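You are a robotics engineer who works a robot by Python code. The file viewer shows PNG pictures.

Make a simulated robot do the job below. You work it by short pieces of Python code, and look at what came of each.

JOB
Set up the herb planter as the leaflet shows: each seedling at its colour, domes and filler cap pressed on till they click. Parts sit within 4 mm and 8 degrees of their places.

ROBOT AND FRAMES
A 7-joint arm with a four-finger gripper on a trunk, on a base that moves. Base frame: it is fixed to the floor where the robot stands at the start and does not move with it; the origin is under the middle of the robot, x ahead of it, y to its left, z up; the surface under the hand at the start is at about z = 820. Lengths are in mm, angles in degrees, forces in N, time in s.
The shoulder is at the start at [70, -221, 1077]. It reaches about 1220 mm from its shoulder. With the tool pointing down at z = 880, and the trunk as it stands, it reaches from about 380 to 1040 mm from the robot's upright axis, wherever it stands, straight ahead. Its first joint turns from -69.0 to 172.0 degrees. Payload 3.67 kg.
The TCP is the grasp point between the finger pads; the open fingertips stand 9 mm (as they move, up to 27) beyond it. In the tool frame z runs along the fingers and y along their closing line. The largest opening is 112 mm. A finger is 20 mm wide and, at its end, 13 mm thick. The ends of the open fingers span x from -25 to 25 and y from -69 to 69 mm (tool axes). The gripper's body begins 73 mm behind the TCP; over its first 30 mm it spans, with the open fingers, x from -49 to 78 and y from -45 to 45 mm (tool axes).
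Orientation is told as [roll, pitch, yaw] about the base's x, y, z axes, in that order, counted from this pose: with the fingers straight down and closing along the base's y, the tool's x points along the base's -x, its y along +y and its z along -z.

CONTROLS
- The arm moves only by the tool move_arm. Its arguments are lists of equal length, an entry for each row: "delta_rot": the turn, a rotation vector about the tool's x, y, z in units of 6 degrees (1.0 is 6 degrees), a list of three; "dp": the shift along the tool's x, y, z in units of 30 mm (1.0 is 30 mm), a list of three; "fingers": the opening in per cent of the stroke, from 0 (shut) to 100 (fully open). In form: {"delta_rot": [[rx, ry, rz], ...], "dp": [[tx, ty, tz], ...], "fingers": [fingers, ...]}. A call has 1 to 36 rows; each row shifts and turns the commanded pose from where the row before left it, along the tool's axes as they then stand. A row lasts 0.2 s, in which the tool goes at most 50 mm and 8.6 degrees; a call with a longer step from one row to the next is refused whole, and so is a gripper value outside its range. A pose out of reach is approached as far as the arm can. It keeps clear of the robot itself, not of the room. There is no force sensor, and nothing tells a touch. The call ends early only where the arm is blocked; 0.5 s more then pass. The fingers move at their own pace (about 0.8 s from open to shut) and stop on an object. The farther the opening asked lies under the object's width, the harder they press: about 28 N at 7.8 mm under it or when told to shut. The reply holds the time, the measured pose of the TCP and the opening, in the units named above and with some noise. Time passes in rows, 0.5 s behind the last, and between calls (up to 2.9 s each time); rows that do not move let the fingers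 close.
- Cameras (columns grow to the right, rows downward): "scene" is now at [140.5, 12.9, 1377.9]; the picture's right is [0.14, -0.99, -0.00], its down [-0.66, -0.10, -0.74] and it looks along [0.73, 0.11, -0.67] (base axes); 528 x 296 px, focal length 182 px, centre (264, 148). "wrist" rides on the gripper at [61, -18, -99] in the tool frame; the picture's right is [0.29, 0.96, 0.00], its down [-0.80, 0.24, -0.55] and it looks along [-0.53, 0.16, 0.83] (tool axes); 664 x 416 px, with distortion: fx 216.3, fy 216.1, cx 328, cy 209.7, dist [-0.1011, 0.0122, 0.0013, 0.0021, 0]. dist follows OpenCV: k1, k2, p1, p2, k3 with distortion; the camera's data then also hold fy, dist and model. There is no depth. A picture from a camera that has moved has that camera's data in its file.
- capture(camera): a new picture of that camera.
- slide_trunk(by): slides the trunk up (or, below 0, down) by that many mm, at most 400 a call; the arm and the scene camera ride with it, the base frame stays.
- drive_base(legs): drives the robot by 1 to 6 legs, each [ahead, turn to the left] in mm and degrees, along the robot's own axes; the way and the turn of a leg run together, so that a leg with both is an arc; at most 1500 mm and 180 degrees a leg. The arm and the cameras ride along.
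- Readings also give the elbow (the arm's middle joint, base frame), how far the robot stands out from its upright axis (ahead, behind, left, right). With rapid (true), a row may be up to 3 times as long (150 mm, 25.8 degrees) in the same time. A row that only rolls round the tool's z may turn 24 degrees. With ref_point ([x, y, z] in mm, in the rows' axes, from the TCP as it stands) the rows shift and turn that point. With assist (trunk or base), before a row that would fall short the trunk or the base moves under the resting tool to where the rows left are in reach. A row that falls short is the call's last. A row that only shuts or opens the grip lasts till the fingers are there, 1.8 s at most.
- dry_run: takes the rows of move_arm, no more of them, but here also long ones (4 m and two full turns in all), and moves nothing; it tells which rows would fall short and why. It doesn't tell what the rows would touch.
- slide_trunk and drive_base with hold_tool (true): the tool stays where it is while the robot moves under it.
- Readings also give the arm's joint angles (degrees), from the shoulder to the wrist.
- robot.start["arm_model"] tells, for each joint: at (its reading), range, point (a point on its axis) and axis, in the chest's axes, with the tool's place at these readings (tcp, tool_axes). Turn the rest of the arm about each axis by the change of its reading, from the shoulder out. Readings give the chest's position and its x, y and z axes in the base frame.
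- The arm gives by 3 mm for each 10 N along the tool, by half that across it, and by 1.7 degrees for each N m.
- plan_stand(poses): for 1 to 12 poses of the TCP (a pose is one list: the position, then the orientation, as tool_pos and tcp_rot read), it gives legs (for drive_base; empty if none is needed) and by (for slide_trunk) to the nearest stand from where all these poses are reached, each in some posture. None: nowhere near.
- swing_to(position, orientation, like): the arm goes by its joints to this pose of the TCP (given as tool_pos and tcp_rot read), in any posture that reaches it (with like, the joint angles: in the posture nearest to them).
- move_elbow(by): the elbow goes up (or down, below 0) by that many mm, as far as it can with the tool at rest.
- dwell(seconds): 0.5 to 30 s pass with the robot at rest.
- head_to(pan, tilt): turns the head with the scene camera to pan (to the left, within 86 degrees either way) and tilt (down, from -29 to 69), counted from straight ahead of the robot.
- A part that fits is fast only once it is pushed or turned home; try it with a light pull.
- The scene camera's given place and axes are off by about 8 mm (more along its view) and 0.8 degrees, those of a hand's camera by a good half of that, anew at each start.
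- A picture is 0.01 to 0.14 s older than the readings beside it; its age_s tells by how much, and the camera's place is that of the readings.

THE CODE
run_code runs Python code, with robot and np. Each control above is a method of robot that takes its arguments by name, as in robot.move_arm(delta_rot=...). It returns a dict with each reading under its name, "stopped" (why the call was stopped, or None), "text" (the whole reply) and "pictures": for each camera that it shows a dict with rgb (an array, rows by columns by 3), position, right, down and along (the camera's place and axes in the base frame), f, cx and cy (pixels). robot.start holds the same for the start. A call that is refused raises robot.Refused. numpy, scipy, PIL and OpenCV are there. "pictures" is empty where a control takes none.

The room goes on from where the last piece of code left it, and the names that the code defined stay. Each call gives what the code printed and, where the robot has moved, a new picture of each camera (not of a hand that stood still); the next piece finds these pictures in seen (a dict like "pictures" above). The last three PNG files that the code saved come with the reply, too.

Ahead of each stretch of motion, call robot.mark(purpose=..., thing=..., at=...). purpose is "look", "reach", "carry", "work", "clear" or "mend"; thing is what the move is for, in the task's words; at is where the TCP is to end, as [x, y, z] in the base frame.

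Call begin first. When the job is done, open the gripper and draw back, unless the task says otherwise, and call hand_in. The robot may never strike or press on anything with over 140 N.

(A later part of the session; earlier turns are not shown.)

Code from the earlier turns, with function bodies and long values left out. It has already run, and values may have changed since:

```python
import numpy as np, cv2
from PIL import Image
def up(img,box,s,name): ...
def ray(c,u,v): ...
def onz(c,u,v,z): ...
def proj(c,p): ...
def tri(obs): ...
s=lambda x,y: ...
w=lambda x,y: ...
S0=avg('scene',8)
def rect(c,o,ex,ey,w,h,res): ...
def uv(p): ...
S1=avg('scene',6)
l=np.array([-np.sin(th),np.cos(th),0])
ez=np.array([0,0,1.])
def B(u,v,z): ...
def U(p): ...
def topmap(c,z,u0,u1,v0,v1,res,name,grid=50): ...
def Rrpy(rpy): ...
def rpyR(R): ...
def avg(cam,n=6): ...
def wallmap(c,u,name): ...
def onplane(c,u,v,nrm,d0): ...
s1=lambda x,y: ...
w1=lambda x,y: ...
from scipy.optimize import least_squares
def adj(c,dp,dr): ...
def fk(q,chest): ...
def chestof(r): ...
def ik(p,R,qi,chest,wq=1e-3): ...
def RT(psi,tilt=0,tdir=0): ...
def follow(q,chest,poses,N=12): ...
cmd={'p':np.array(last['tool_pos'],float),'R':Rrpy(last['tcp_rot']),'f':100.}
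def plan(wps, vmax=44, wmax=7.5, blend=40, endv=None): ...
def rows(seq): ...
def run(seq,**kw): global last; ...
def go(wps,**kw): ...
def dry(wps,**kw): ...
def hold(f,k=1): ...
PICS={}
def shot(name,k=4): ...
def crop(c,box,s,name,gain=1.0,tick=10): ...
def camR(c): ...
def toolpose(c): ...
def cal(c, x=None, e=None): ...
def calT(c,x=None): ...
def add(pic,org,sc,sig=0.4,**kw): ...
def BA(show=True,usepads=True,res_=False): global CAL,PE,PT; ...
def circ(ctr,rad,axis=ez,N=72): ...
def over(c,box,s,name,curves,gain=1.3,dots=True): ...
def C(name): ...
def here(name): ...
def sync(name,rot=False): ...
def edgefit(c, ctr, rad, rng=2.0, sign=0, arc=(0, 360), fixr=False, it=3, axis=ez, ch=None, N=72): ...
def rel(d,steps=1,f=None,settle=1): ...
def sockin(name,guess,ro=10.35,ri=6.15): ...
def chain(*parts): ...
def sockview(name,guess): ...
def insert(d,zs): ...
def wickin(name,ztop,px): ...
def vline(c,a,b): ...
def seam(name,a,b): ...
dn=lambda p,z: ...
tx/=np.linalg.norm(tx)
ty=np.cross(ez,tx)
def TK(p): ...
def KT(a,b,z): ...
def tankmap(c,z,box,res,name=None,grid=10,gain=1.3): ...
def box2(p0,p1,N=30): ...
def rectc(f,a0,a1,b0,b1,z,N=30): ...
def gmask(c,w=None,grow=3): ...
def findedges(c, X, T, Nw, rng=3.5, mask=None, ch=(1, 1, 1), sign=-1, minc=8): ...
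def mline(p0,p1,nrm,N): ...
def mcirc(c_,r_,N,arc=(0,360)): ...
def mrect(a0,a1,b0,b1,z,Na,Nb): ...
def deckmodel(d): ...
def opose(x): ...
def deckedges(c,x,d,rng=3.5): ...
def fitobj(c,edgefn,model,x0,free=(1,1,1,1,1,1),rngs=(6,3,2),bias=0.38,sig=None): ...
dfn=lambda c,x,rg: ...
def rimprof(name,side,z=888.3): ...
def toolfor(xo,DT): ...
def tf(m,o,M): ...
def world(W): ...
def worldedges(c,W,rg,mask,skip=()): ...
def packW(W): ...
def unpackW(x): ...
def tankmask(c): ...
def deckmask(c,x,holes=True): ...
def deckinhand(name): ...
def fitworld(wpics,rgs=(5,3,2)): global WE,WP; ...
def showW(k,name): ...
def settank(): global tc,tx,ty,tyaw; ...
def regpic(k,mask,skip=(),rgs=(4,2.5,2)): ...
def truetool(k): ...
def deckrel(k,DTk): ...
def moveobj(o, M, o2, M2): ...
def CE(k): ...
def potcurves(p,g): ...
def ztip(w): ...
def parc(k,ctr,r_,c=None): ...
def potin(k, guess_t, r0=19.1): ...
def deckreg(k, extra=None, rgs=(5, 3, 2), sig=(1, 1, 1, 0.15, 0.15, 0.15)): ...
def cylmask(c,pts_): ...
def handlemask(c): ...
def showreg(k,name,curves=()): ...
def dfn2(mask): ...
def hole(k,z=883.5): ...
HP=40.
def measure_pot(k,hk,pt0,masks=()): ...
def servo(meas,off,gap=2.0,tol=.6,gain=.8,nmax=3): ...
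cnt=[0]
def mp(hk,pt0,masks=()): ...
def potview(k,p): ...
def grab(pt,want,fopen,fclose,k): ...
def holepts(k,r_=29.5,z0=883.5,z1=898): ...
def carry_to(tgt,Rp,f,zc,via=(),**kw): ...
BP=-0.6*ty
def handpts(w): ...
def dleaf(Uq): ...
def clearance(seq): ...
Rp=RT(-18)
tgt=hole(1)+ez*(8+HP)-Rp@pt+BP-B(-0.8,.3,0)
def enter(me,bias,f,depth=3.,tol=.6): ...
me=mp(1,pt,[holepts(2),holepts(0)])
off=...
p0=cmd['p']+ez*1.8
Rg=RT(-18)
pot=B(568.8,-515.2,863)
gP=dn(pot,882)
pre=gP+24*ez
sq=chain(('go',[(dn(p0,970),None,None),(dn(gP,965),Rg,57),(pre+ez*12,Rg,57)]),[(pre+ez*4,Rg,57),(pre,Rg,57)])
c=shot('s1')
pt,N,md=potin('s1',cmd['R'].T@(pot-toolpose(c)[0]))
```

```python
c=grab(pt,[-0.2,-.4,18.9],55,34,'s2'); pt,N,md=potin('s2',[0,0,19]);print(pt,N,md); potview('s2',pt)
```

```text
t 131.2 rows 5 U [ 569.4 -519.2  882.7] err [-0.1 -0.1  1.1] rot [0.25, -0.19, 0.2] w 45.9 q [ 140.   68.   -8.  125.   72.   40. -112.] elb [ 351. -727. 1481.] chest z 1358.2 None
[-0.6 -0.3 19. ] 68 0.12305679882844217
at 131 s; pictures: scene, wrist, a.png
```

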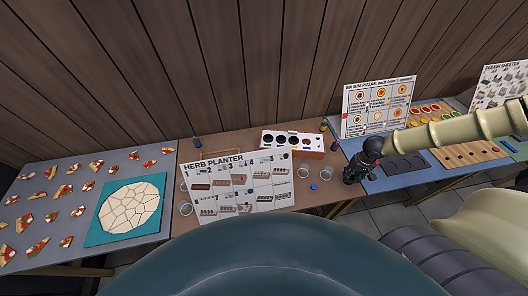

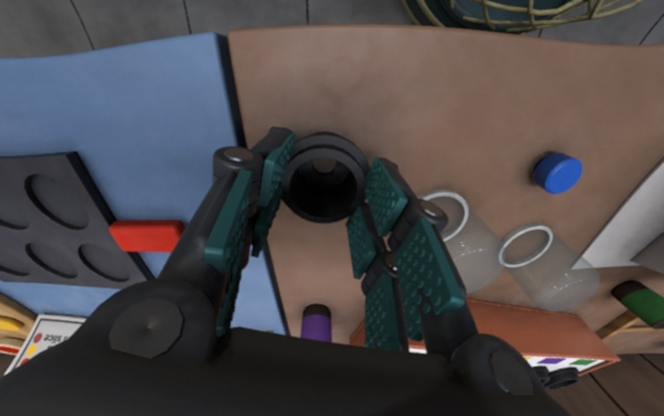

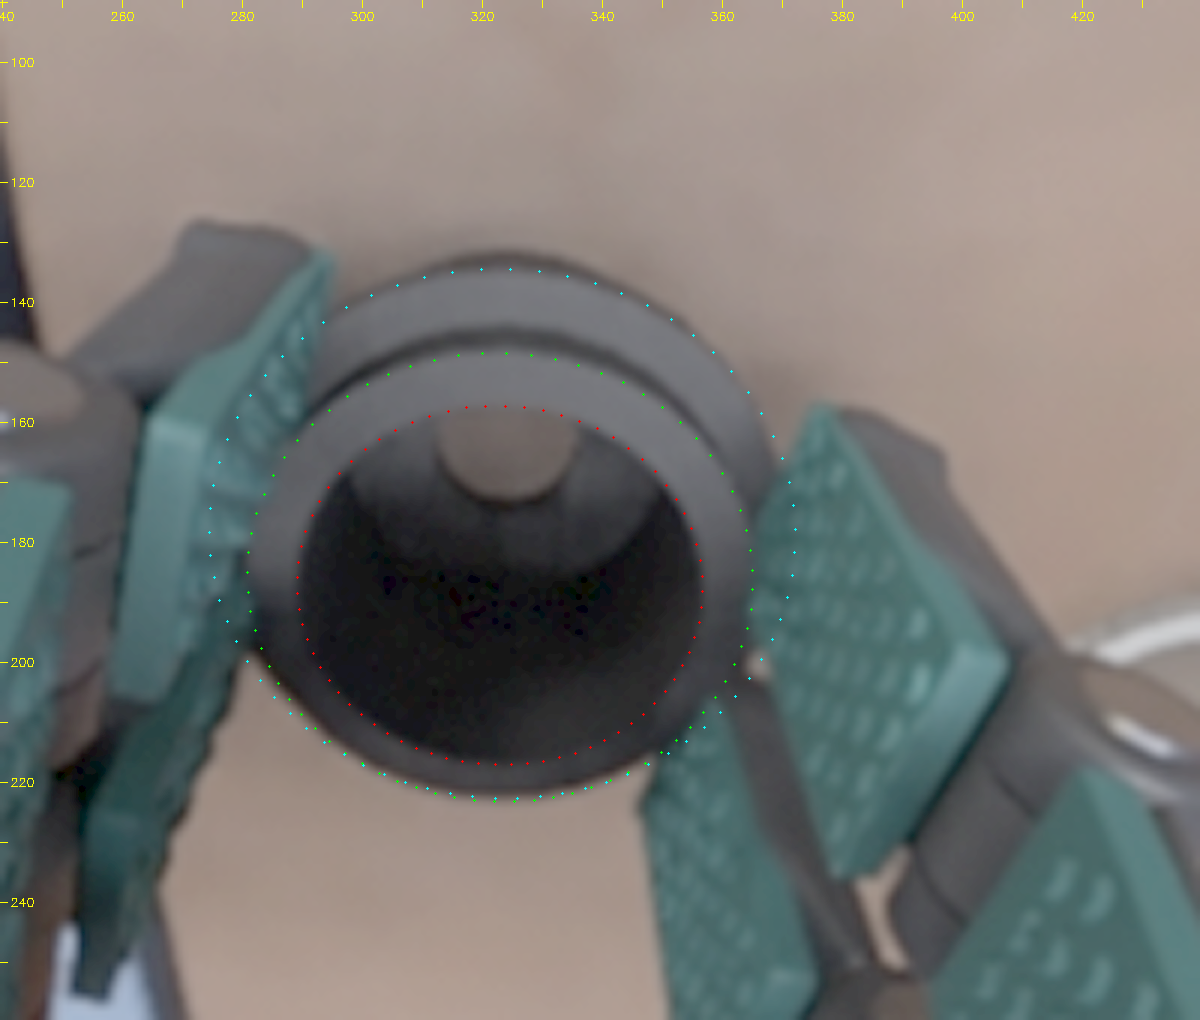

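```python
tgt=hole(3)+ez*(8+HP)-Rp@pt+BP-B(-0.8,.3,0)
robot.mark(purpose="carry",thing="fourth pot",at=(tgt-34*ez).tolist())
carry_to(tgt,Rp,34,985)
me=mp(3,pt,[holepts(2),holepts(0),holepts(1)])
off=enter(me,BP,34,tol=.75)
if off[2]<-2.2:
    robot.mark(purpose="work",thing="fourth pot into its hole",at=(cmd['p']-24*ez).tolist())
    p0=cmd['p'].copy();D=27.3+off[2]
    run([(p0-ez*z*D,cmd['R'],34) for z in (.2,.5,.75,.9,1)]);off=me()
crop(PICS['m%d'%cnt[0]],(240,100,420,250),6,'a.png',1.8);
```

```text
t 134.0 rows 13 U [ 806.7 -375.8  951.1] err [2.1 1.7 0.6] rot [0.19, -0.06, 0.2] w 45.9 q [ 120.   43.   22.  108.  102.   41. -116.] elb [ 555. -586. 1526.] chest z 1358.2 None
reg m18 [-1.19, -1.3, 0.52, -0.01, -0.18, -0.08] 88 191 0.23
 pot in tool [-0.6 -0.3 19.1] off(a,b,z) [-0.4  0.8  8.3] true-cmd [0.5 0.1 0.4]
t 134.7 rows 2 U [ 803.5 -376.6  944. ] err [-0.3  0.8 -0.2] rot [0.22, 0.03, 0.3] w 45.9 q [ 120.   43.   22.  108.  102.   41. -116.] elb [ 556. -587. 1525.] chest z 1358.3 None
reg m19 [-1.33, -1.19, -0.38, 0.01, -0.13, -0.17] 82 180 0.23
 pot in tool [-0.7 -0.4 19.2] off(a,b,z) [ 0.8 -0.4  2.4] true-cmd [-0.1 -0.7  0.9]
t 135.2 rows 1 U [ 805.4 -376.4  943.7] err [ 1.6  0.6 -0.1] rot [0.22, 0.03, 0.3] w 45.9 q [ 120.   43.   22.  108.  102.   41. -116.] elb [ 559. -582. 1523.] chest z 1358.3 None
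reg m20 [-0.9, -0.59, 0.61, 0.04, -0.15, -0.0] 82 182 0.22
 pot in tool [-0.6 -0.4 19.1] off(a,b,z) [ 0.5 -0.7  1.7] true-cmd [-0.3 -0.8  0.5]
t 135.9 rows 2 U [ 805.4 -375.7  939.5] err [1.5 1.1 0.4] rot [0.19, -0.06, 0.3] w 45.9 q [ 119.   43.   22.  108.  102.   40. -115.] elb [ 561. -582. 1521.] chest z 1358.3 None
reg m21 [-0.93, 0.22, 0.59, -0.08, -0.27, -0.03] 82 181 0.26
 pot in tool [-0.6 -0.3 19.1] off(a,b,z) [-0.7 -0.6 -2.6] true-cmd [0.  0.2 0.9]
t 137.2 rows 5 U [ 802.9 -374.5  915.9] err [-1.   2.2  1.5] rot [0.19, -0.06, 0.3] w 45.9 q [ 117.   42.   22.  107.  101.   38. -114.] elb [ 570. -575. 1505.] chest z 1357.8 None
reg m22 [0.26, -0.72, 0.75, 0.07, -0.05, -0.03] 82 179 0.27
 pot in tool [-0.5 -0.4 19.1] off(a,b,z) [ -0.7  -1.5 -26.3] true-cmd [-0.8  0.4  1.9]
at 137 s; pictures: scene, wrist, a.png
```

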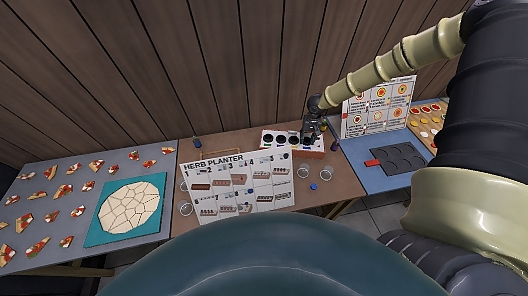

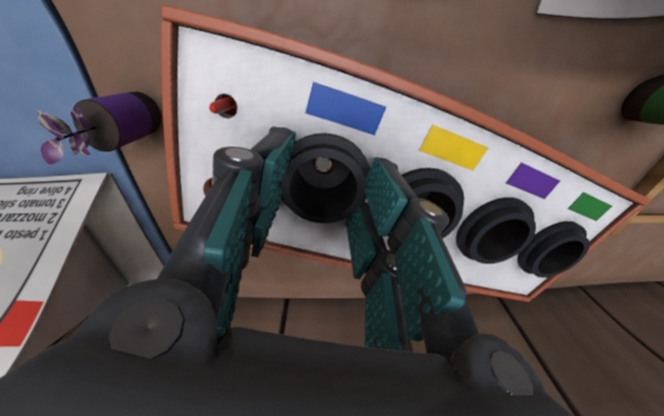

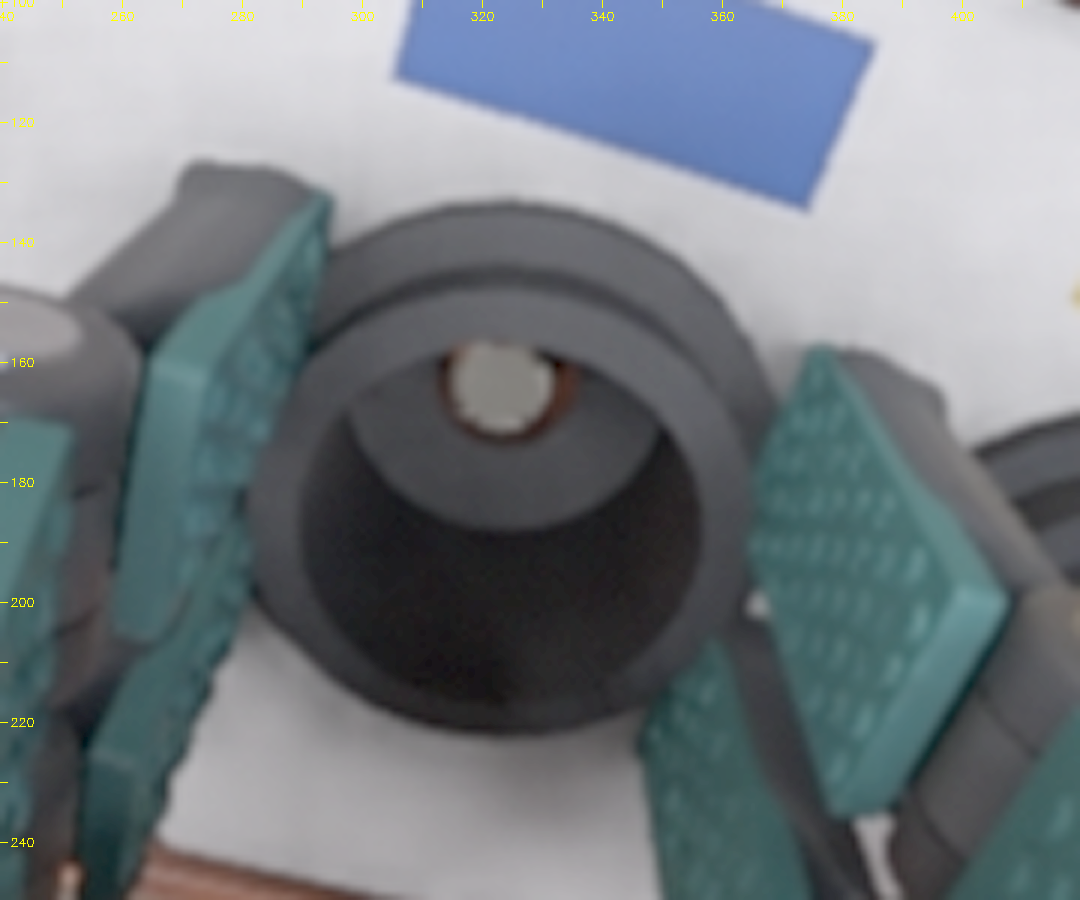

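```python
ims=[crop(PICS['f4'],(135,100,245,210),7,None,1.8),crop(PICS['m22'],(30,70,170,180),7,None,1.8)]
Image.fromarray(np.hstack(ims)).save('a.png')
ims=[crop(PICS['f1'],(220,215,300,310),7,None,1.8),crop(PICS['p4'],(105,180,190,275),7,None,1.8),crop(PICS['a9'],(305,280,365,375),7,None,1.8)]
Image.fromarray(np.hstack(ims)).save('b.png')
ims=[crop(PICS['c1'],(280,230,360,345),6,None,1.8),crop(PICS['p4'],(535,10,664,125),6,None,1.8)]
Image.fromarray(np.hstack(ims)).save('c.png')
```

```text
at 137 s; pictures: a.png, b.png, c.png
```

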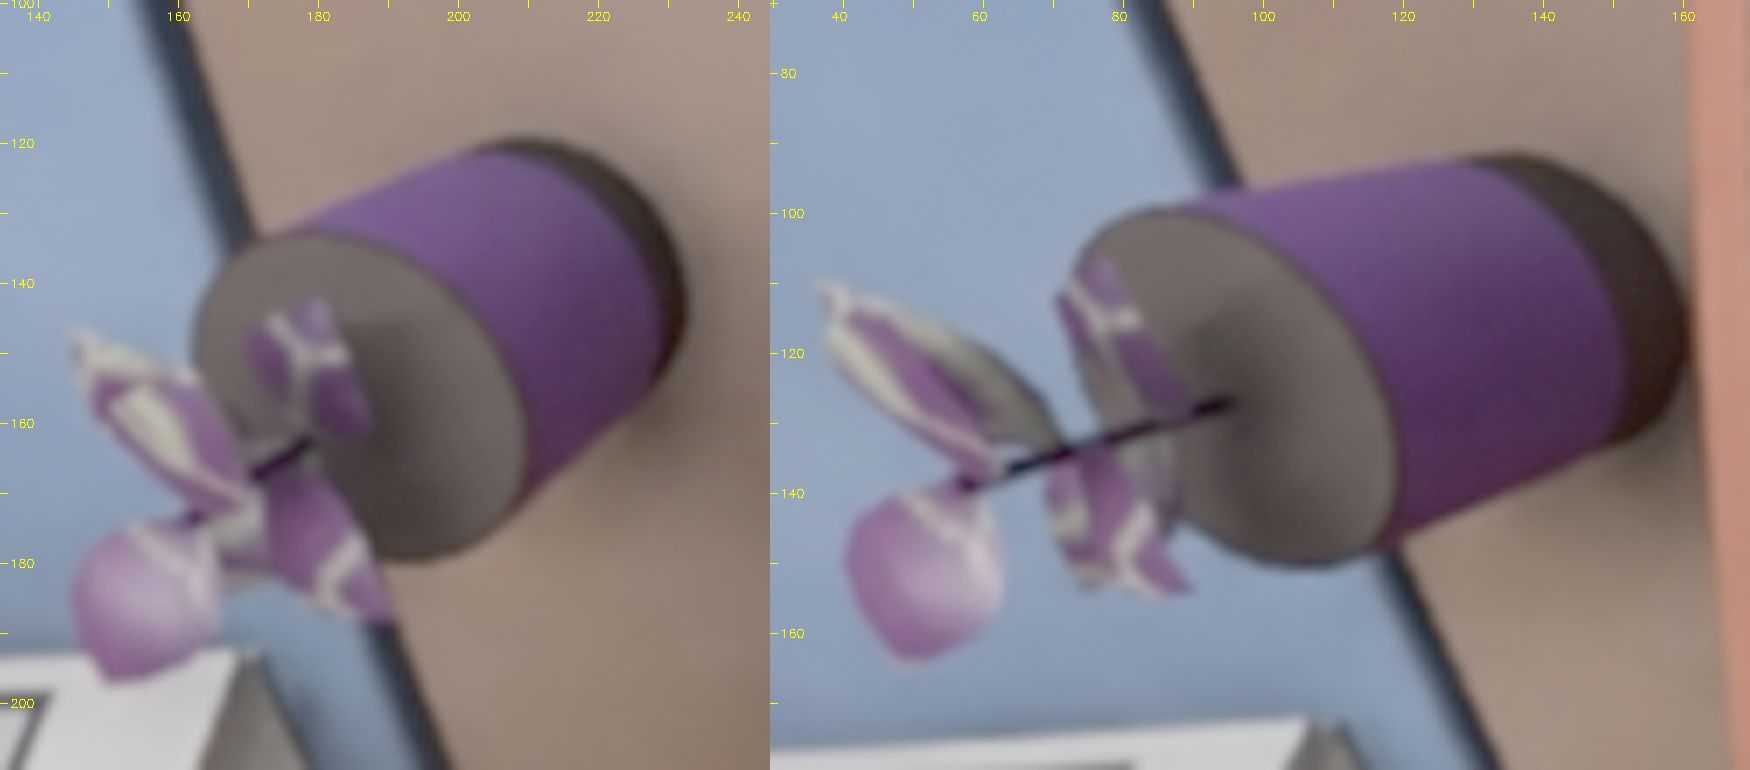

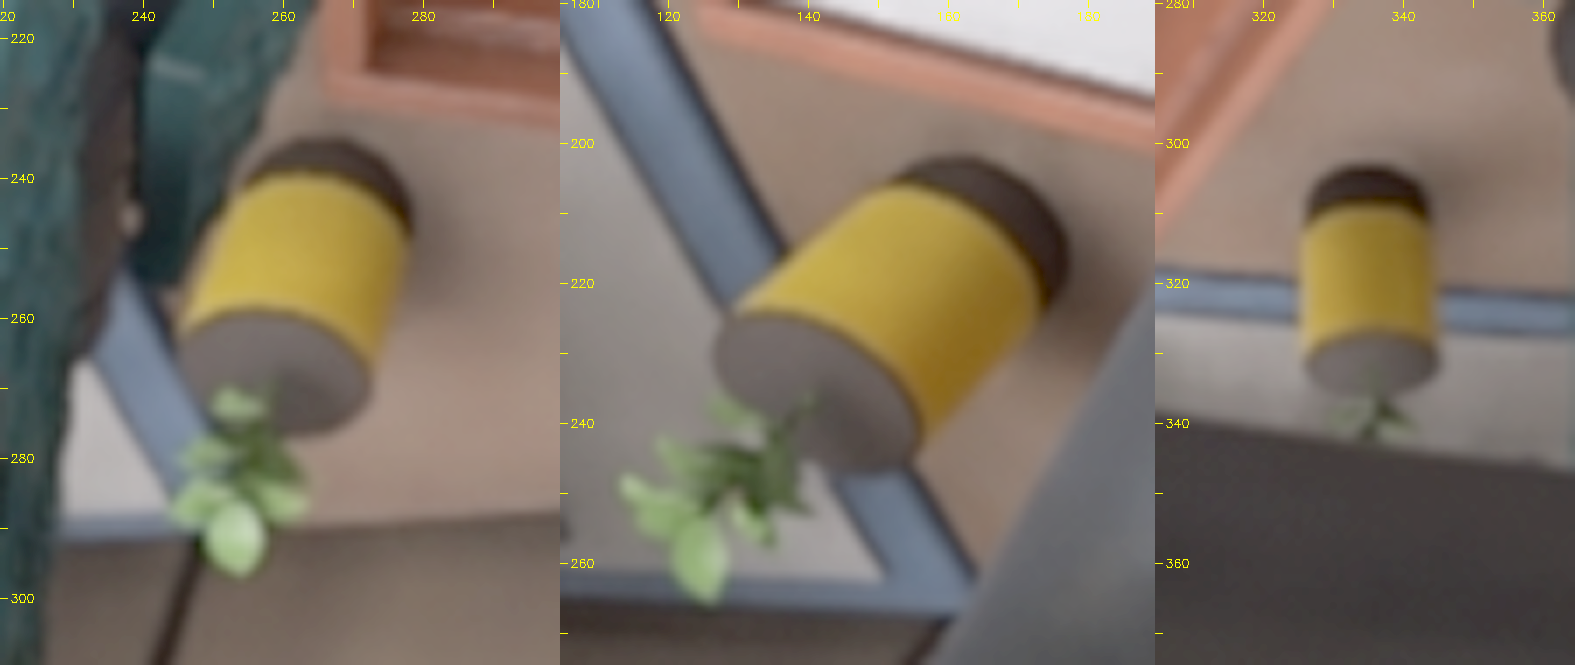

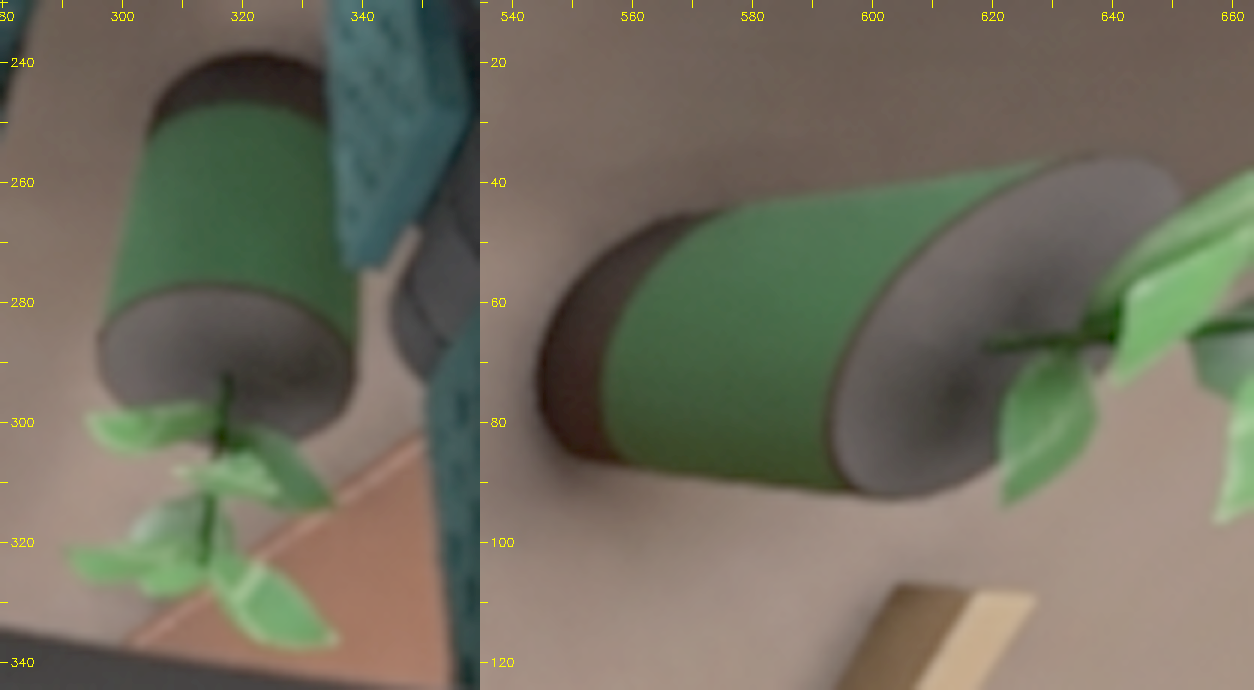

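```python
SD={}
for nm,ob in dict(purple=[('f4',186.6,156.3),('m22',95.5,127.2),('s1',312.3,329.5)],yellow=[('f1',259,268),('p4',141.2,235.7),('a9',335.4,332)],green=[('c1',317.6,291.5),('p4',618.6,67.3),('f3',580.4,324.5)],blue=[('a2',578.5,234.3),('a3',616.8,257.5),('h1',515,23.5)]).items():
    p,e=tri([(CE(k),a,b) for k,a,b in ob]);SD[nm]=p;print(nm,U(p),np.round(e,1))
c=CE('f4');e=edgefit(c,SD['purple'],17.5,rng=2.5,sign=0);print(U(e[0]),e[1:])
c=CE('c1');e=edgefit(c,SD['green'],17.5,rng=2.5,sign=0);print(U(e[0]),e[1:])
print('plant top',U(tri([(CE('f4'),161.5,173.5),(CE('m22'),58,139)])[0]),U(tri([(CE('f4'),145,148),(CE('m22'),37,111)])[0]))
print('neighbour leaflet corner',U(tri([(CE('f4'),168.5,192.6),(CE('m22'),106.6,172.2),(CE('p4'),80,147.5)])[0]))
c=CE('m22');print(U(onplane(c,0,372,l,-600)),U(onplane(CE('p4'),0,276,l,-600)))
print(tri([(cal(PICS['f4']),118,320),(CE('m22'),31,316)]))
up(S1['rgb'],(320,70,400,160),10,'a.png')
p,e=tri([(S0,357.5,66),(S1,343.5,83.5)]);print(U(p),e)
```

```text
purple [ 765.7 -533.2  868.2] [1.4 1.2 0.2]
yellow [ 912.5 -525.7  869.6] [0.2 0.4 0.2]
green [750.4 -92.6 868.7] [0.6 1.1 0.4]
blue [949.9 202.5 868.7] [1.1 1.  3.3]
[ 766.  -533.1  868.2] (np.float64(18.163607802389002), 0.3225743816376613)
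[750.2 -94.3 868.7] (np.float64(17.75156010982979), 0.12678142607993295)
plant top [ 766.  -533.3  895.7] [ 750.2 -539.9  892.9]
neighbour leaflet corner [ 817.5 -598.9  825.1]
[ 898.4 -600.   969.9] [ 891.4 -600.   949.1]
(array([1023.5, -332.5,  933.8]), [7.578886044586519, 9.083849336071255])
[ 961.  -595.1 1087. ] [0.07835440245245448, 0.04736838046549575]
at 137 s; pictures: a.png
```

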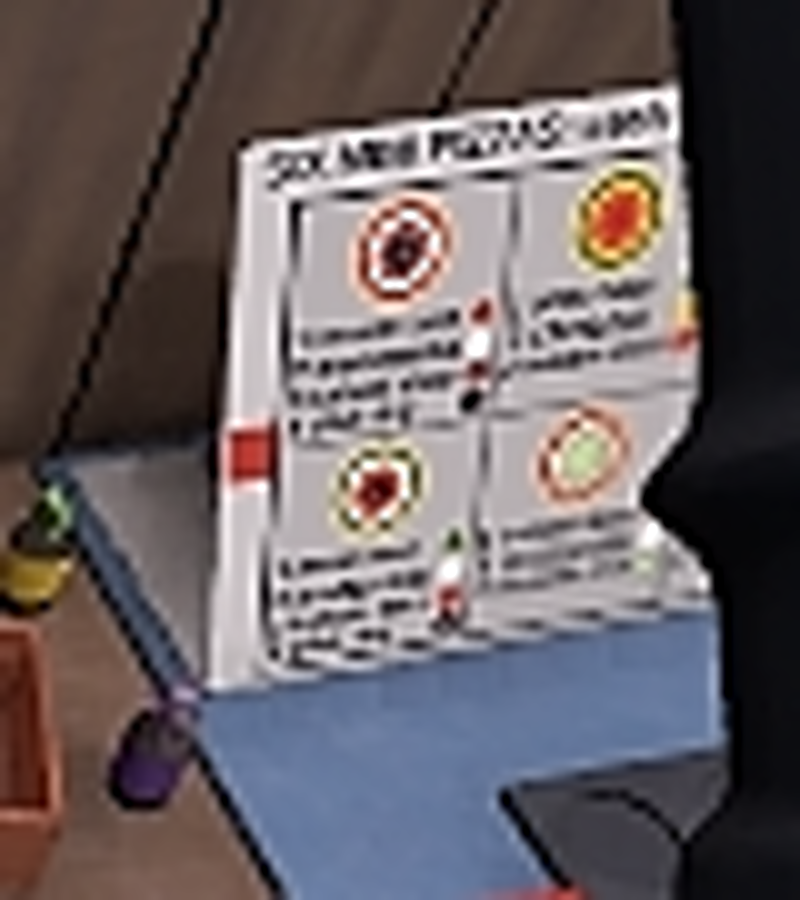

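```python
LEAF=[(505,-229,193),(812,-1020,-596)]
robot.mark(purpose="clear",thing="fourth pot",at=(cmd['p']+50*ez).tolist())
p0=cmd['p']+ez*1.8
run([(p0,cmd['R'],34),(p0,cmd['R'],46)])
Rg=RT(-18); gS=SD['purple']+ez*16.5; pre=gS+26*ez
robot.mark(purpose="reach",thing="purple seedling",at=gS.tolist())
sq=chain(('go',[(dn(p0,968),None,None),(dn(gS,965),Rg,46),(pre+ez*10,Rg,46)],dict(blend=28)),[(pre+ez*3,Rg,46),(pre,Rg,46)])
clearance(sq);run(sq)
c=shot('t1'); print(U(toolpose(c)[0]),U(pre))
RS=17.9
def plugin(k,g,fixz=False):
    ct=calT(PICS[k]);p=np.array(g,float);m=gmask(PICS[k],grow=0)
    for it in range(3):
        X,T,Nw=mcirc(p,RS,90);Is=[];Qs=[];Ns=[]
        # colour edge between the brown top and what lies round it
        best=None
        im=PICS[k]['rgb'].astype(float)
        ring_=proj(ct,mcirc(p,RS-3,90)[0]);col=np.median(im[ring_[:,1].astype(int),ring_[:,0].astype(int)],0)
        dist=np.linalg.norm(im/(im.sum(2,keepdims=True)+10)*300-col/(col.sum()+10)*300,axis=2)*2+np.abs(im.mean(2)-col.mean())*.7
        c2=dict(ct);c2['rgb']=np.repeat(dist[...,None],3,2)
        i,q,nn=findedges(c2,X,T,Nw,(5,2.5,2)[it],m,(1,1,1),1,2.5)
        o=least_squares(lambda y:np.r_[((q-proj(ct,X[i]-p+y))*nn).sum(1)/.4,(y[2]-g[2])/(.05 if fixz else 1.0)*3],p,loss='cauchy');p=o.x
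    return p,len(i),(np.median(np.abs(o.fun))*.4).round(2)
def plugview(k,p,name='a.png'): return over(calT(PICS[k]),(260,100,400,240),8,name,[circ(p,RS),circ(p+[0,0,48],RS)],2.0)
tp,Rt=toolpose(c);g0=Rt.T@(SD['purple']-tp);pt,N,md=plugin('t1',g0);print(g0,pt,N,md);plugview('t1',pt);
```

```text
t 137.9 rows 2 U [ 802.9 -375.9  914.1] err [-1.1  0.9 -2.1] rot [0.19, -0.06, 0.2] w 51.5 q [ 117.   42.   22.  107.  101.   38. -114.] elb [ 572. -575. 1510.] chest z 1357.6 None
leaflet: hand (np.float64(65.0), 9, [-25.0, -40.0, 24.0]) arm (157, 9) wall 175 q end [ 123.   56.   14.  104.  101.   41. -131.] rows 10
t 140.4 rows 10 U [ 765.5 -532.8  909.8] err [-0.2  0.4 -0.9] rot [0.22, 0.03, 0.2] w 51.5 q [ 123.   56.   14.  104.  101.   41. -131.] elb [ 472. -666. 1490.] chest z 1357.8 None
[ 766.  -532.8  910.3] [ 765.7 -533.2  910.7]
[ 0.2 -0.7 42.1] [ 0.2 -0.5 40.7] 81 0.28
at 140 s; pictures: scene, wrist, a.png
```

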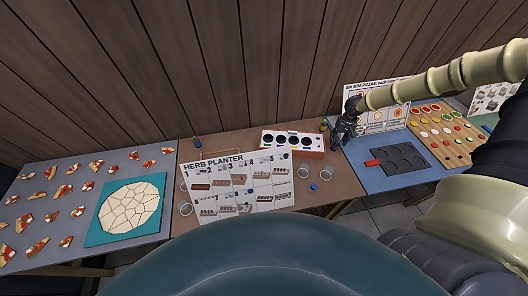

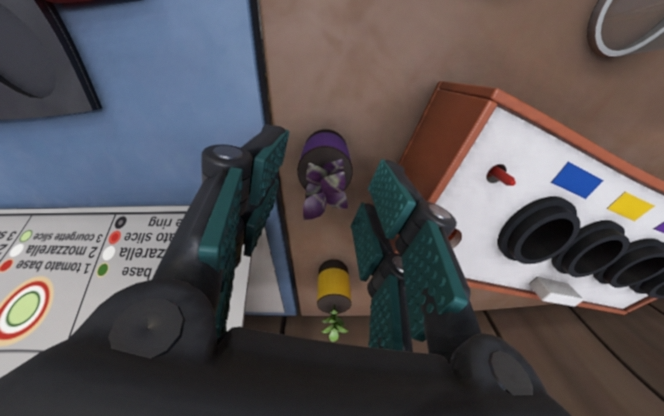

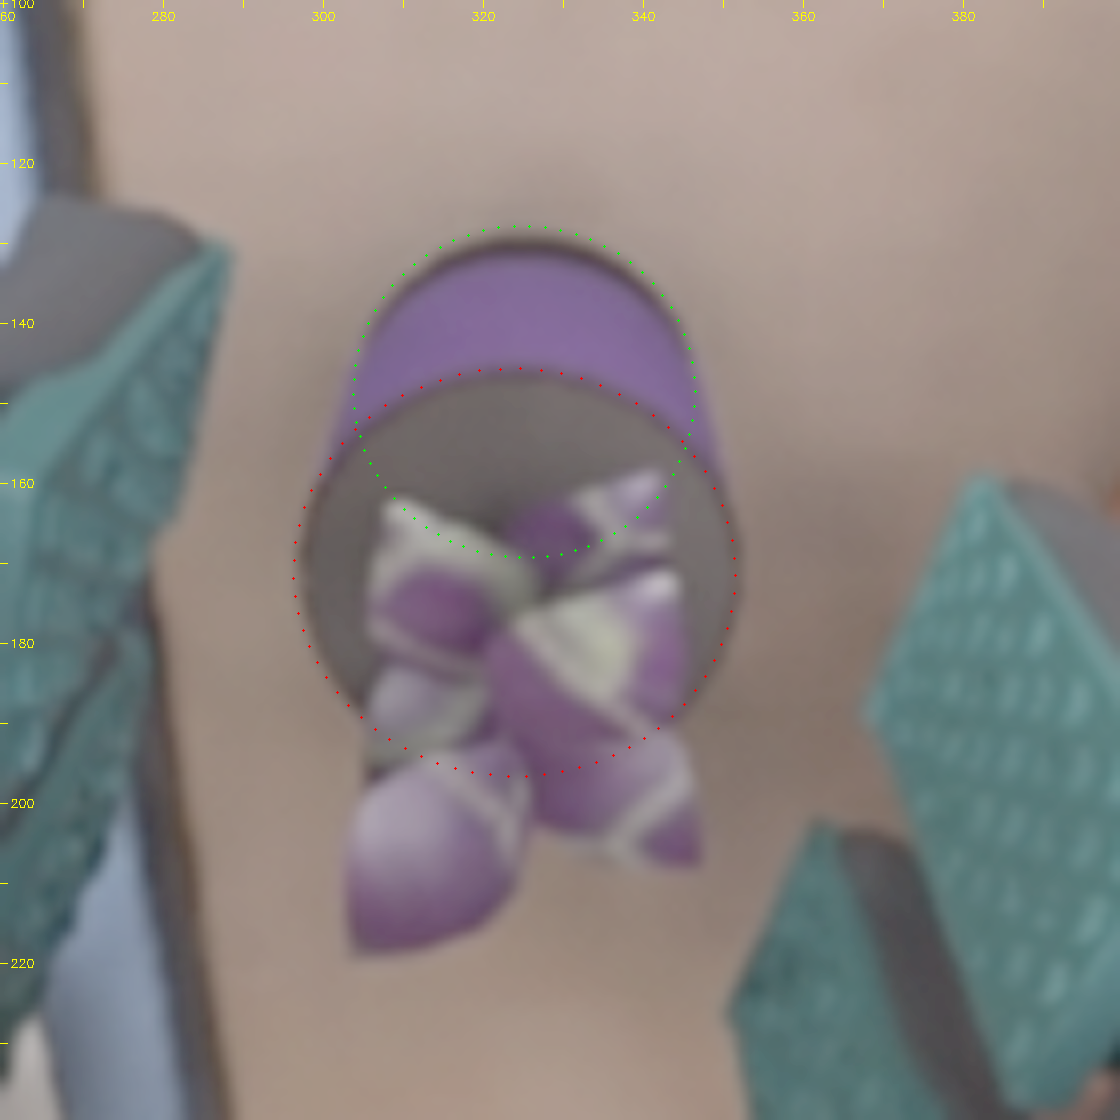

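```python
c=grab([0.1,-0.4,41.7],[0,-.3,16.5],44,26,'t2');tp,Rt=toolpose(c);g0=Rt.T@(SD['purple']-tp);print(g0)
pt,N,md=plugin('t2',[0,-.3,16.5]);print(pt,N,md);plugview('t2',pt);
```

```text
t 142.1 rows 5 U [ 766.1 -531.2  883.1] err [ 0.5  2.1 -2.4] rot [0.32, 0.0, 0.2] w 34.4 q [ 119.   55.   16.  103.  100.   39. -131.] elb [ 485. -663. 1474.] chest z 1358.2 None
[ 0.5 -1.4 15.5]
[-2.1  0.2 19.3] 65 0.32
at 142 s; pictures: scene, wrist, a.png
```

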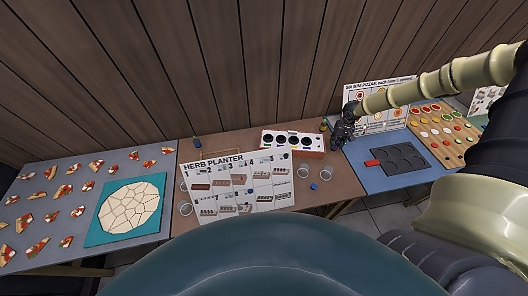

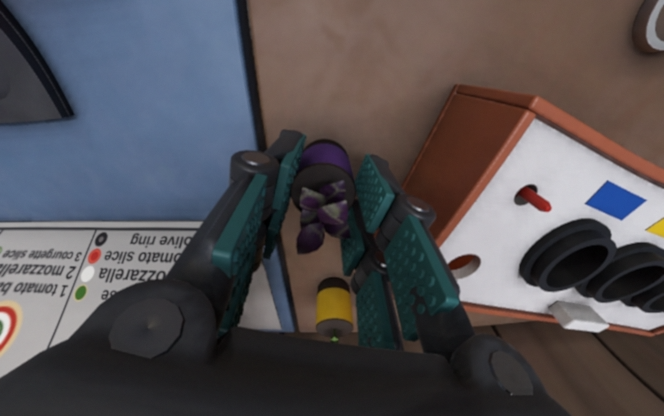

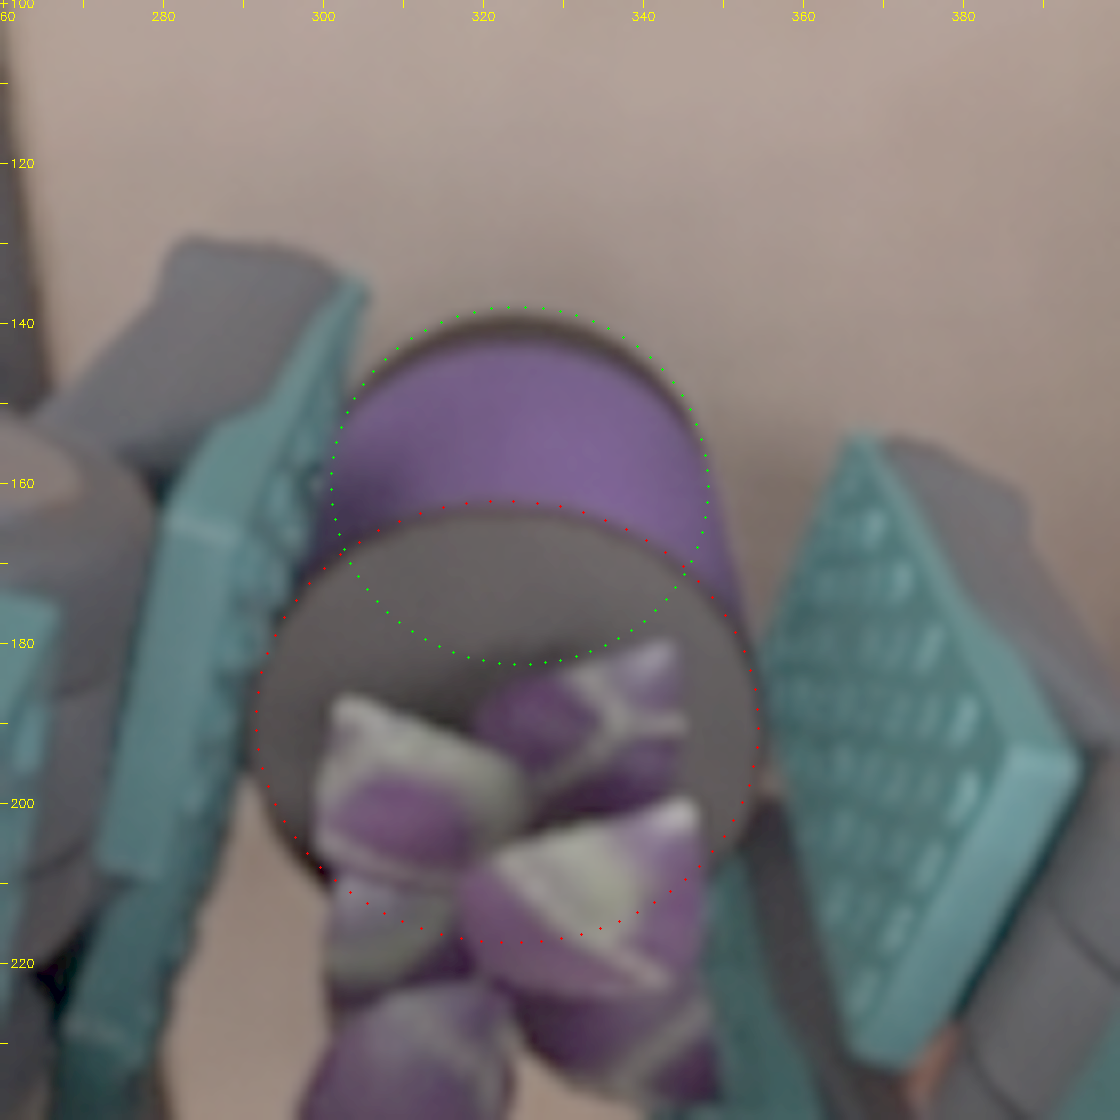

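```python
def plugin(k,z,x0=-.3,y0=-.3,show=True):
    ct=calT(PICS[k]);m=gmask(PICS[k],grow=0);out=[]
    im=PICS[k]['rgb'].astype(float)
    sat=(im.max(2)-im.min(2))/(im.max(2)+8)*255;c2=dict(ct);c2['rgb']=np.repeat(sat[...,None],3,2)
    for zz,r_,cc,sg,arc in((z,RS,c2,1,(-65,30)),(z+48,RS-.4,ct,1,(-60,25))):
        p=np.array([x0,y0,zz])
        for rg in(4,2):
            X,T,Nw=mcirc(p,r_,40,arc);i,q,nn=findedges(cc,X,T,Nw,rg,None,(1,1,1),sg,1.5)
            o=least_squares(lambda y:np.r_[((q-proj(ct,X[i]-p+[y[0],y[1],zz]))*nn).sum(1)/.4,(y[1]-y0)/.3],p[:2],loss='cauchy');p=np.r_[o.x,zz]
        out.append(p)
    print('plug top',out[0],'bottom',out[1])
    if show: over(ct,(260,100,400,240),8,'a.png',[circ(out[0],RS),circ(out[1],RS-.4)],2.0)
    return out
tz=(toolpose(PICS['t2'])[0][2]+PICS['t2']['tp'][2])/2-868.3;print(tz)
ptop,pbot=plugin('t2',tz)
```

```text
15.076152239677867
plug top [-0.6 -0.5 15.1] bottom [-1.3 -0.4 63.1]
at 142 s; pictures: a.png
```

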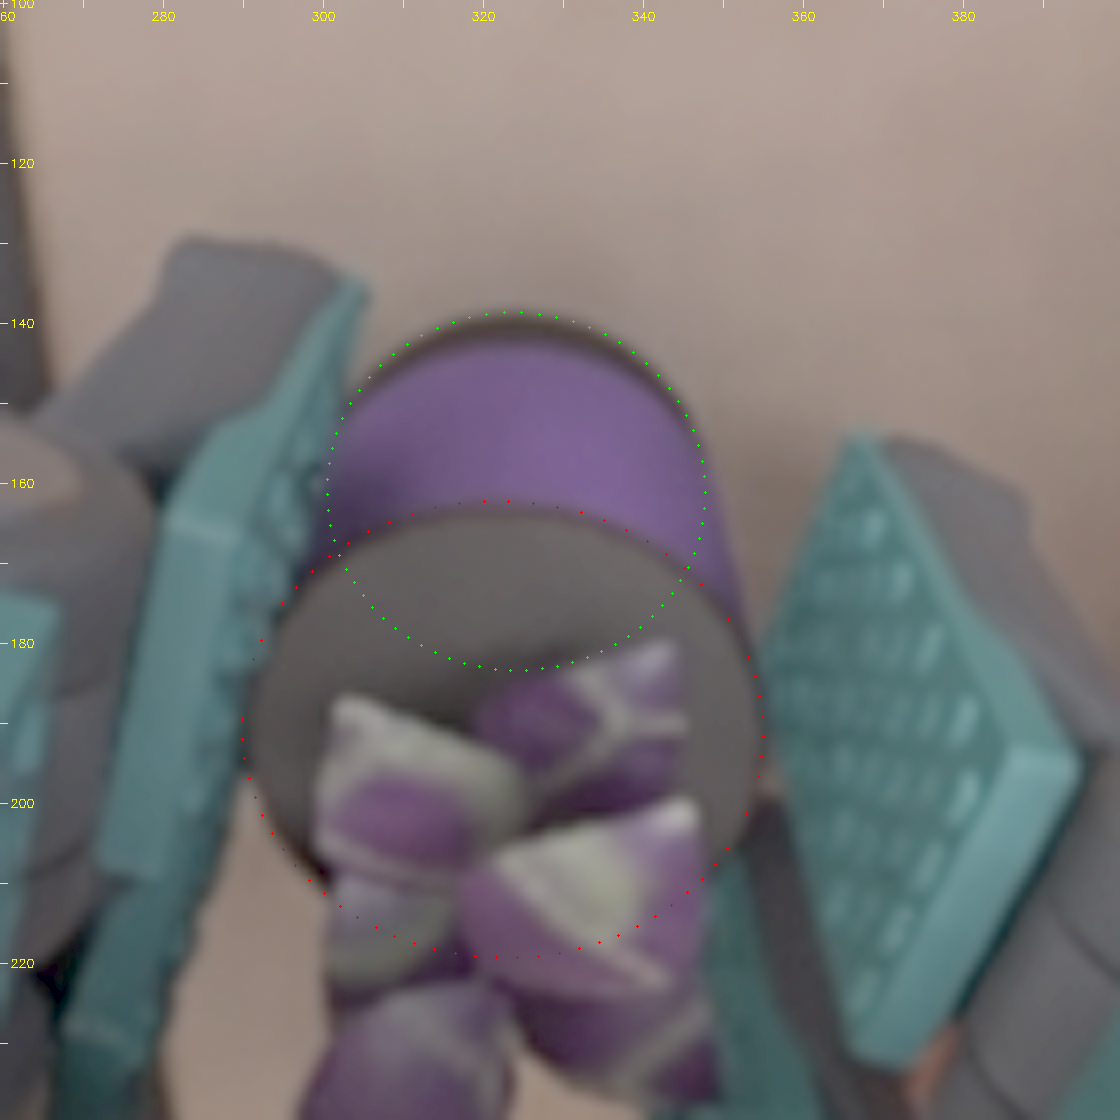

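```python
ZP=897.6
pbot=np.array([-1.0,-.4,63.1])
tgt=hole(1,ZP)+ez*8-Rp@pbot-0.6*ty-B(-0.8,.3,0)
robot.mark(purpose="carry",thing="purple seedling",at=(tgt-45*ez).tolist())
carry_to(tgt,Rp,26,995)
filled={}
def scenemask(c):
    m=handlemask(c)
    for k in range(4):
        m=m|holepts(k)(c)
        if k in filled: m=m|cylmask(c,[circ(hole(k,897),filled[k][0]),circ(hole(k,filled[k][1]),filled[k][0])])
    return m
def potfit(k,hk,ex):
    c=CE(k);m=gmask(PICS[k],grow=1)|ex;h=hole(hk,ZP);p=np.zeros(2);cp=c['position']
    for rg in(3,2):
        XX=[];Q=[];NN=[]
        for r_,z,sg,side,mc in((19.1,ZP,1,0,2),(28.6,883.8,1,1,12),(28.6,889.6,1,-1,12)):
            X,T,Nw=mcirc(dn(h,z)+[*p,0],r_,90);f=((cp-X)*Nw).sum(1);ii=np.where(f*side>=0)[0]
            i,q,nn=findedges(c,X[ii],T[ii],Nw[ii],rg,m,(0,0,1),sg,mc);XX.append(X[ii][i]-[*p,0]);Q.append(q);NN.append(nn)
        ns=[len(x) for x in XX];XX=np.vstack(XX);Q=np.vstack(Q);NN=np.vstack(NN)
        o=least_squares(lambda y:np.r_[((Q-proj(c,XX+[*y,0]))*NN).sum(1)/.5,y/.7],p,loss='cauchy');p=o.x
    r_=o.fun[:-2]*.5;sp=np.split(r_,np.cumsum(ns)[:-1])
    print(' pot',hk,'off from hole',np.array([np.r_[p,0]@tx,np.r_[p,0]@ty]),ns,[np.median(s_).round(2) if len(s_) else None for s_ in sp]);return h+[*p,0]
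def measure_plug(hk,pb):
    cnt[0]+=1;k='m%d'%cnt[0];c=shot(k,3)
    ex=cylmask(calT(c),[circ(pb,RS-1.5),circ(pb-[0,0,48],RS),circ(pb-[0,0,78],18)])
    deckreg(k,ex|scenemask(cal(c)),sig=(1.5,1.5,1.5,.15,.15,.15));pc=potfit(k,hk,ex);tp,Rt=truetool(k);off=tp+Rt@pb-pc
    print(' off(a,b,z)',np.array([off@tx,off@ty,off[2]]),'true-cmd',U(tp-cmd['p']))
    over(CE(k),(260,90,400,230),8,'a.png',[circ(pc,19.1),circ(dn(pc,883.8),28.6),circ(tp+Rt@pb,RS-.4)],2.0)
    return off
off=measure_plug(1,pbot);plugin('m%d'%cnt[0],tz,show=False)
```

```text
t 145.2 rows 13 U [ 845.9 -246.7  968.5] err [-0.2  1.1 -0.2] rot [0.32, 0.0, 0.2] w 34.4 q [ 117.   31.   29.  106.  108.   42. -108.] elb [ 619. -490. 1538.] chest z 1358.3 None
reg m23 [-1.32, -0.19, 1.52, -0.06, -0.03, -0.01] 97 165 0.24
 pot 1 off from hole [ 0.8 -1. ] [18, 29, 12] [np.float64(0.11), np.float64(-0.12), np.float64(-0.16)]
 off(a,b,z) [-2.2 -0.5  8.2] true-cmd [-1.2  1.6  0.2]
plug top [-0.8 -0.5 15.1] bottom [-0.   2.  63.1]
at 145 s; pictures: scene, wrist, a.png
```

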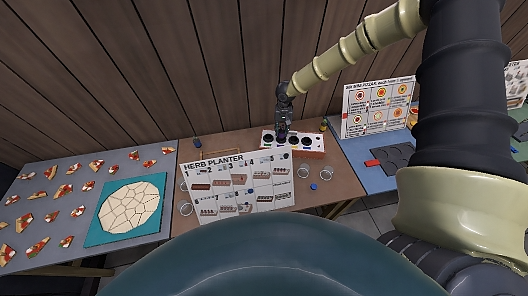

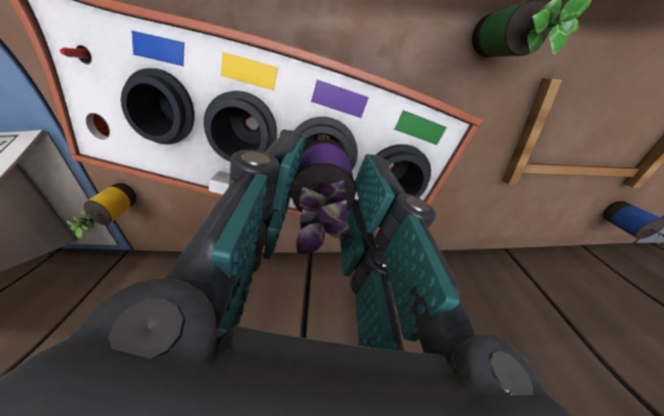

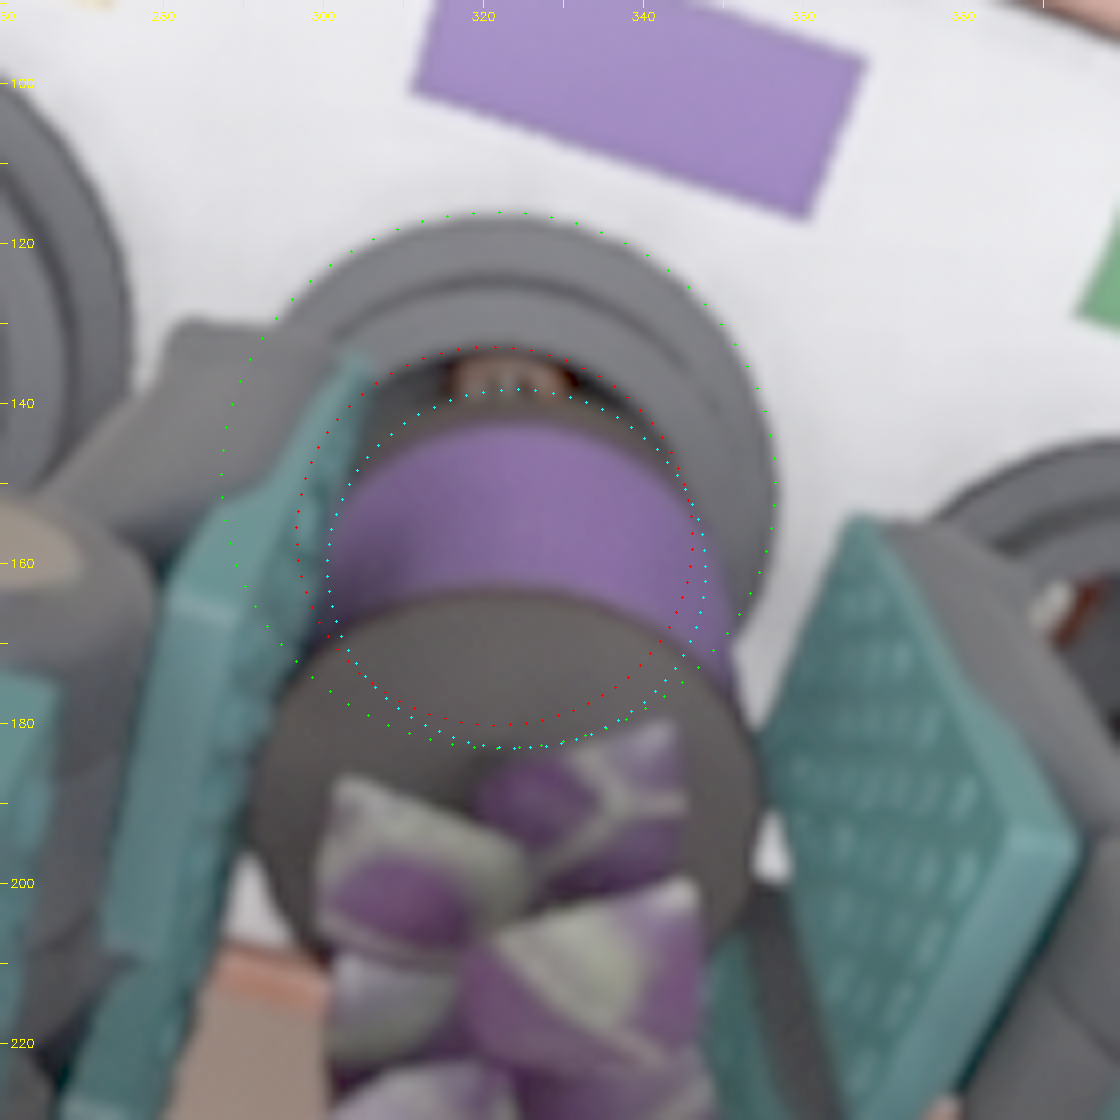

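```python
def seat_plug(hk,pb,name,f=26):
    me=lambda:measure_plug(hk,pb)
    off=enter(me,np.zeros(3),f,tol=.7)
    if off[2]<-2.0:
        D=(pb[2]-25.6)+off[2]+.7
        robot.mark(purpose="work",thing=name+" into its pot",at=(cmd['p']-D*ez).tolist())
        p0=cmd['p'].copy()
        run([(p0-ez*z*D,cmd['R'],f) for z in (.15,.42,.7,.9,1)]);off=me()
    return off
off=seat_plug(1,pbot,"purple seedling")
```

```text
reg m24 [-1.32, -0.18, 1.53, -0.06, -0.04, -0.01] 97 165 0.23
 pot 1 off from hole [ 0.8 -1. ] [18, 29, 12] [np.float64(0.13), np.float64(-0.1), np.float64(-0.17)]
 off(a,b,z) [-2.2 -0.6  8.3] true-cmd [-1.2  1.6  0.3]
t 145.9 rows 2 U [ 845.9 -249.6  960. ] err [-0.  -0.4 -2.4] rot [0.32, 0.0, 0.2] w 34.4 q [ 117.   31.   29.  105.  108.   41. -109.] elb [ 625. -495. 1535.] chest z 1358.3 None
reg m25 [-1.04, -1.25, 1.03, -0.05, -0.01, -0.04] 97 163 0.23
 pot 1 off from hole [ 0.9 -1. ] [31, 28, 15] [np.float64(0.12), np.float64(-0.16), np.float64(-0.24)]
 off(a,b,z) [0.2 1.1 2.7] true-cmd [-0.4  0.1  0.9]
t 146.4 rows 1 U [ 845.5 -247.9  960.3] err [ 0.   1.  -1.5] rot [0.32, 0.0, 0.2] w 34.4 q [ 117.   31.   29.  105.  107.   41. -108.] elb [ 622. -492. 1534.] chest z 1358.3 None
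reg m26 [-0.03, -1.32, 1.22, -0.06, -0.05, -0.04] 97 163 0.23
 pot 1 off from hole [ 0.8 -1. ] [24, 27, 13] [np.float64(0.16), np.float64(-0.15), np.float64(-0.35)]
 off(a,b,z) [0.5 0.7 1.4] true-cmd [-0.3 -0.2  0.3]
t 146.7 rows 1 U [ 845.4 -247.9  960.4] err [ 0.2  0.7 -1.4] rot [0.32, 0.0, 0.2] w 34.4 q [ 117.   31.   29.  105.  107.   41. -108.] elb [ 622. -492. 1534.] chest z 1358.3 None
reg m27 [-0.57, -0.81, 0.74, -0.08, -0.04, -0.03] 97 163 0.23
 pot 1 off from hole [ 0.9 -0.9] [6, 27, 14] [np.float64(1.1), np.float64(-0.08), np.float64(-0.2)]
 off(a,b,z) [-0.1 -0.   1. ] true-cmd [-0.5  0.1 -0.1]
t 147.4 rows 2 U [ 845.1 -247.4  956.8] err [-0.1  1.3 -1. ] rot [0.32, 0.0, 0.2] w 34.4 q [ 116.   31.   29.  105.  107.   41. -108.] elb [ 627. -491. 1532.] chest z 1358.3 None
reg m28 [0.28, 0.21, 1.48, -0.03, -0.1, -0.05] 97 162 0.23
 pot 1 off from hole [ 0.7 -0.9] [0, 26, 9] [None, np.float64(0.0), np.float64(-0.06)]
 off(a,b,z) [-0.2 -0.1 -2.7] true-cmd [-0.4  0.4  0.2]
t 148.7 rows 5 U [ 845.  -246.8  923. ] err [-0.2  1.8  0.7] rot [0.22, 0.03, 0.2] w 34.4 q [ 113.   30.   29.  104.  105.   39. -107.] elb [ 640. -484. 1511.] chest z 1358.3 None
reg m29 [0.13, -2.31, 0.52, 0.02, -0.09, -0.04] 93 153 0.28
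 pot 1 off from hole [ 0.7 -0.9] [0, 21, 0] [None, np.float64(-0.02), None]
 off(a,b,z) [ -0.2  -0.1 -36. ] true-cmd [-0.6  0.5  2.5]
at 149 s; pictures: scene, wrist, a.png
```

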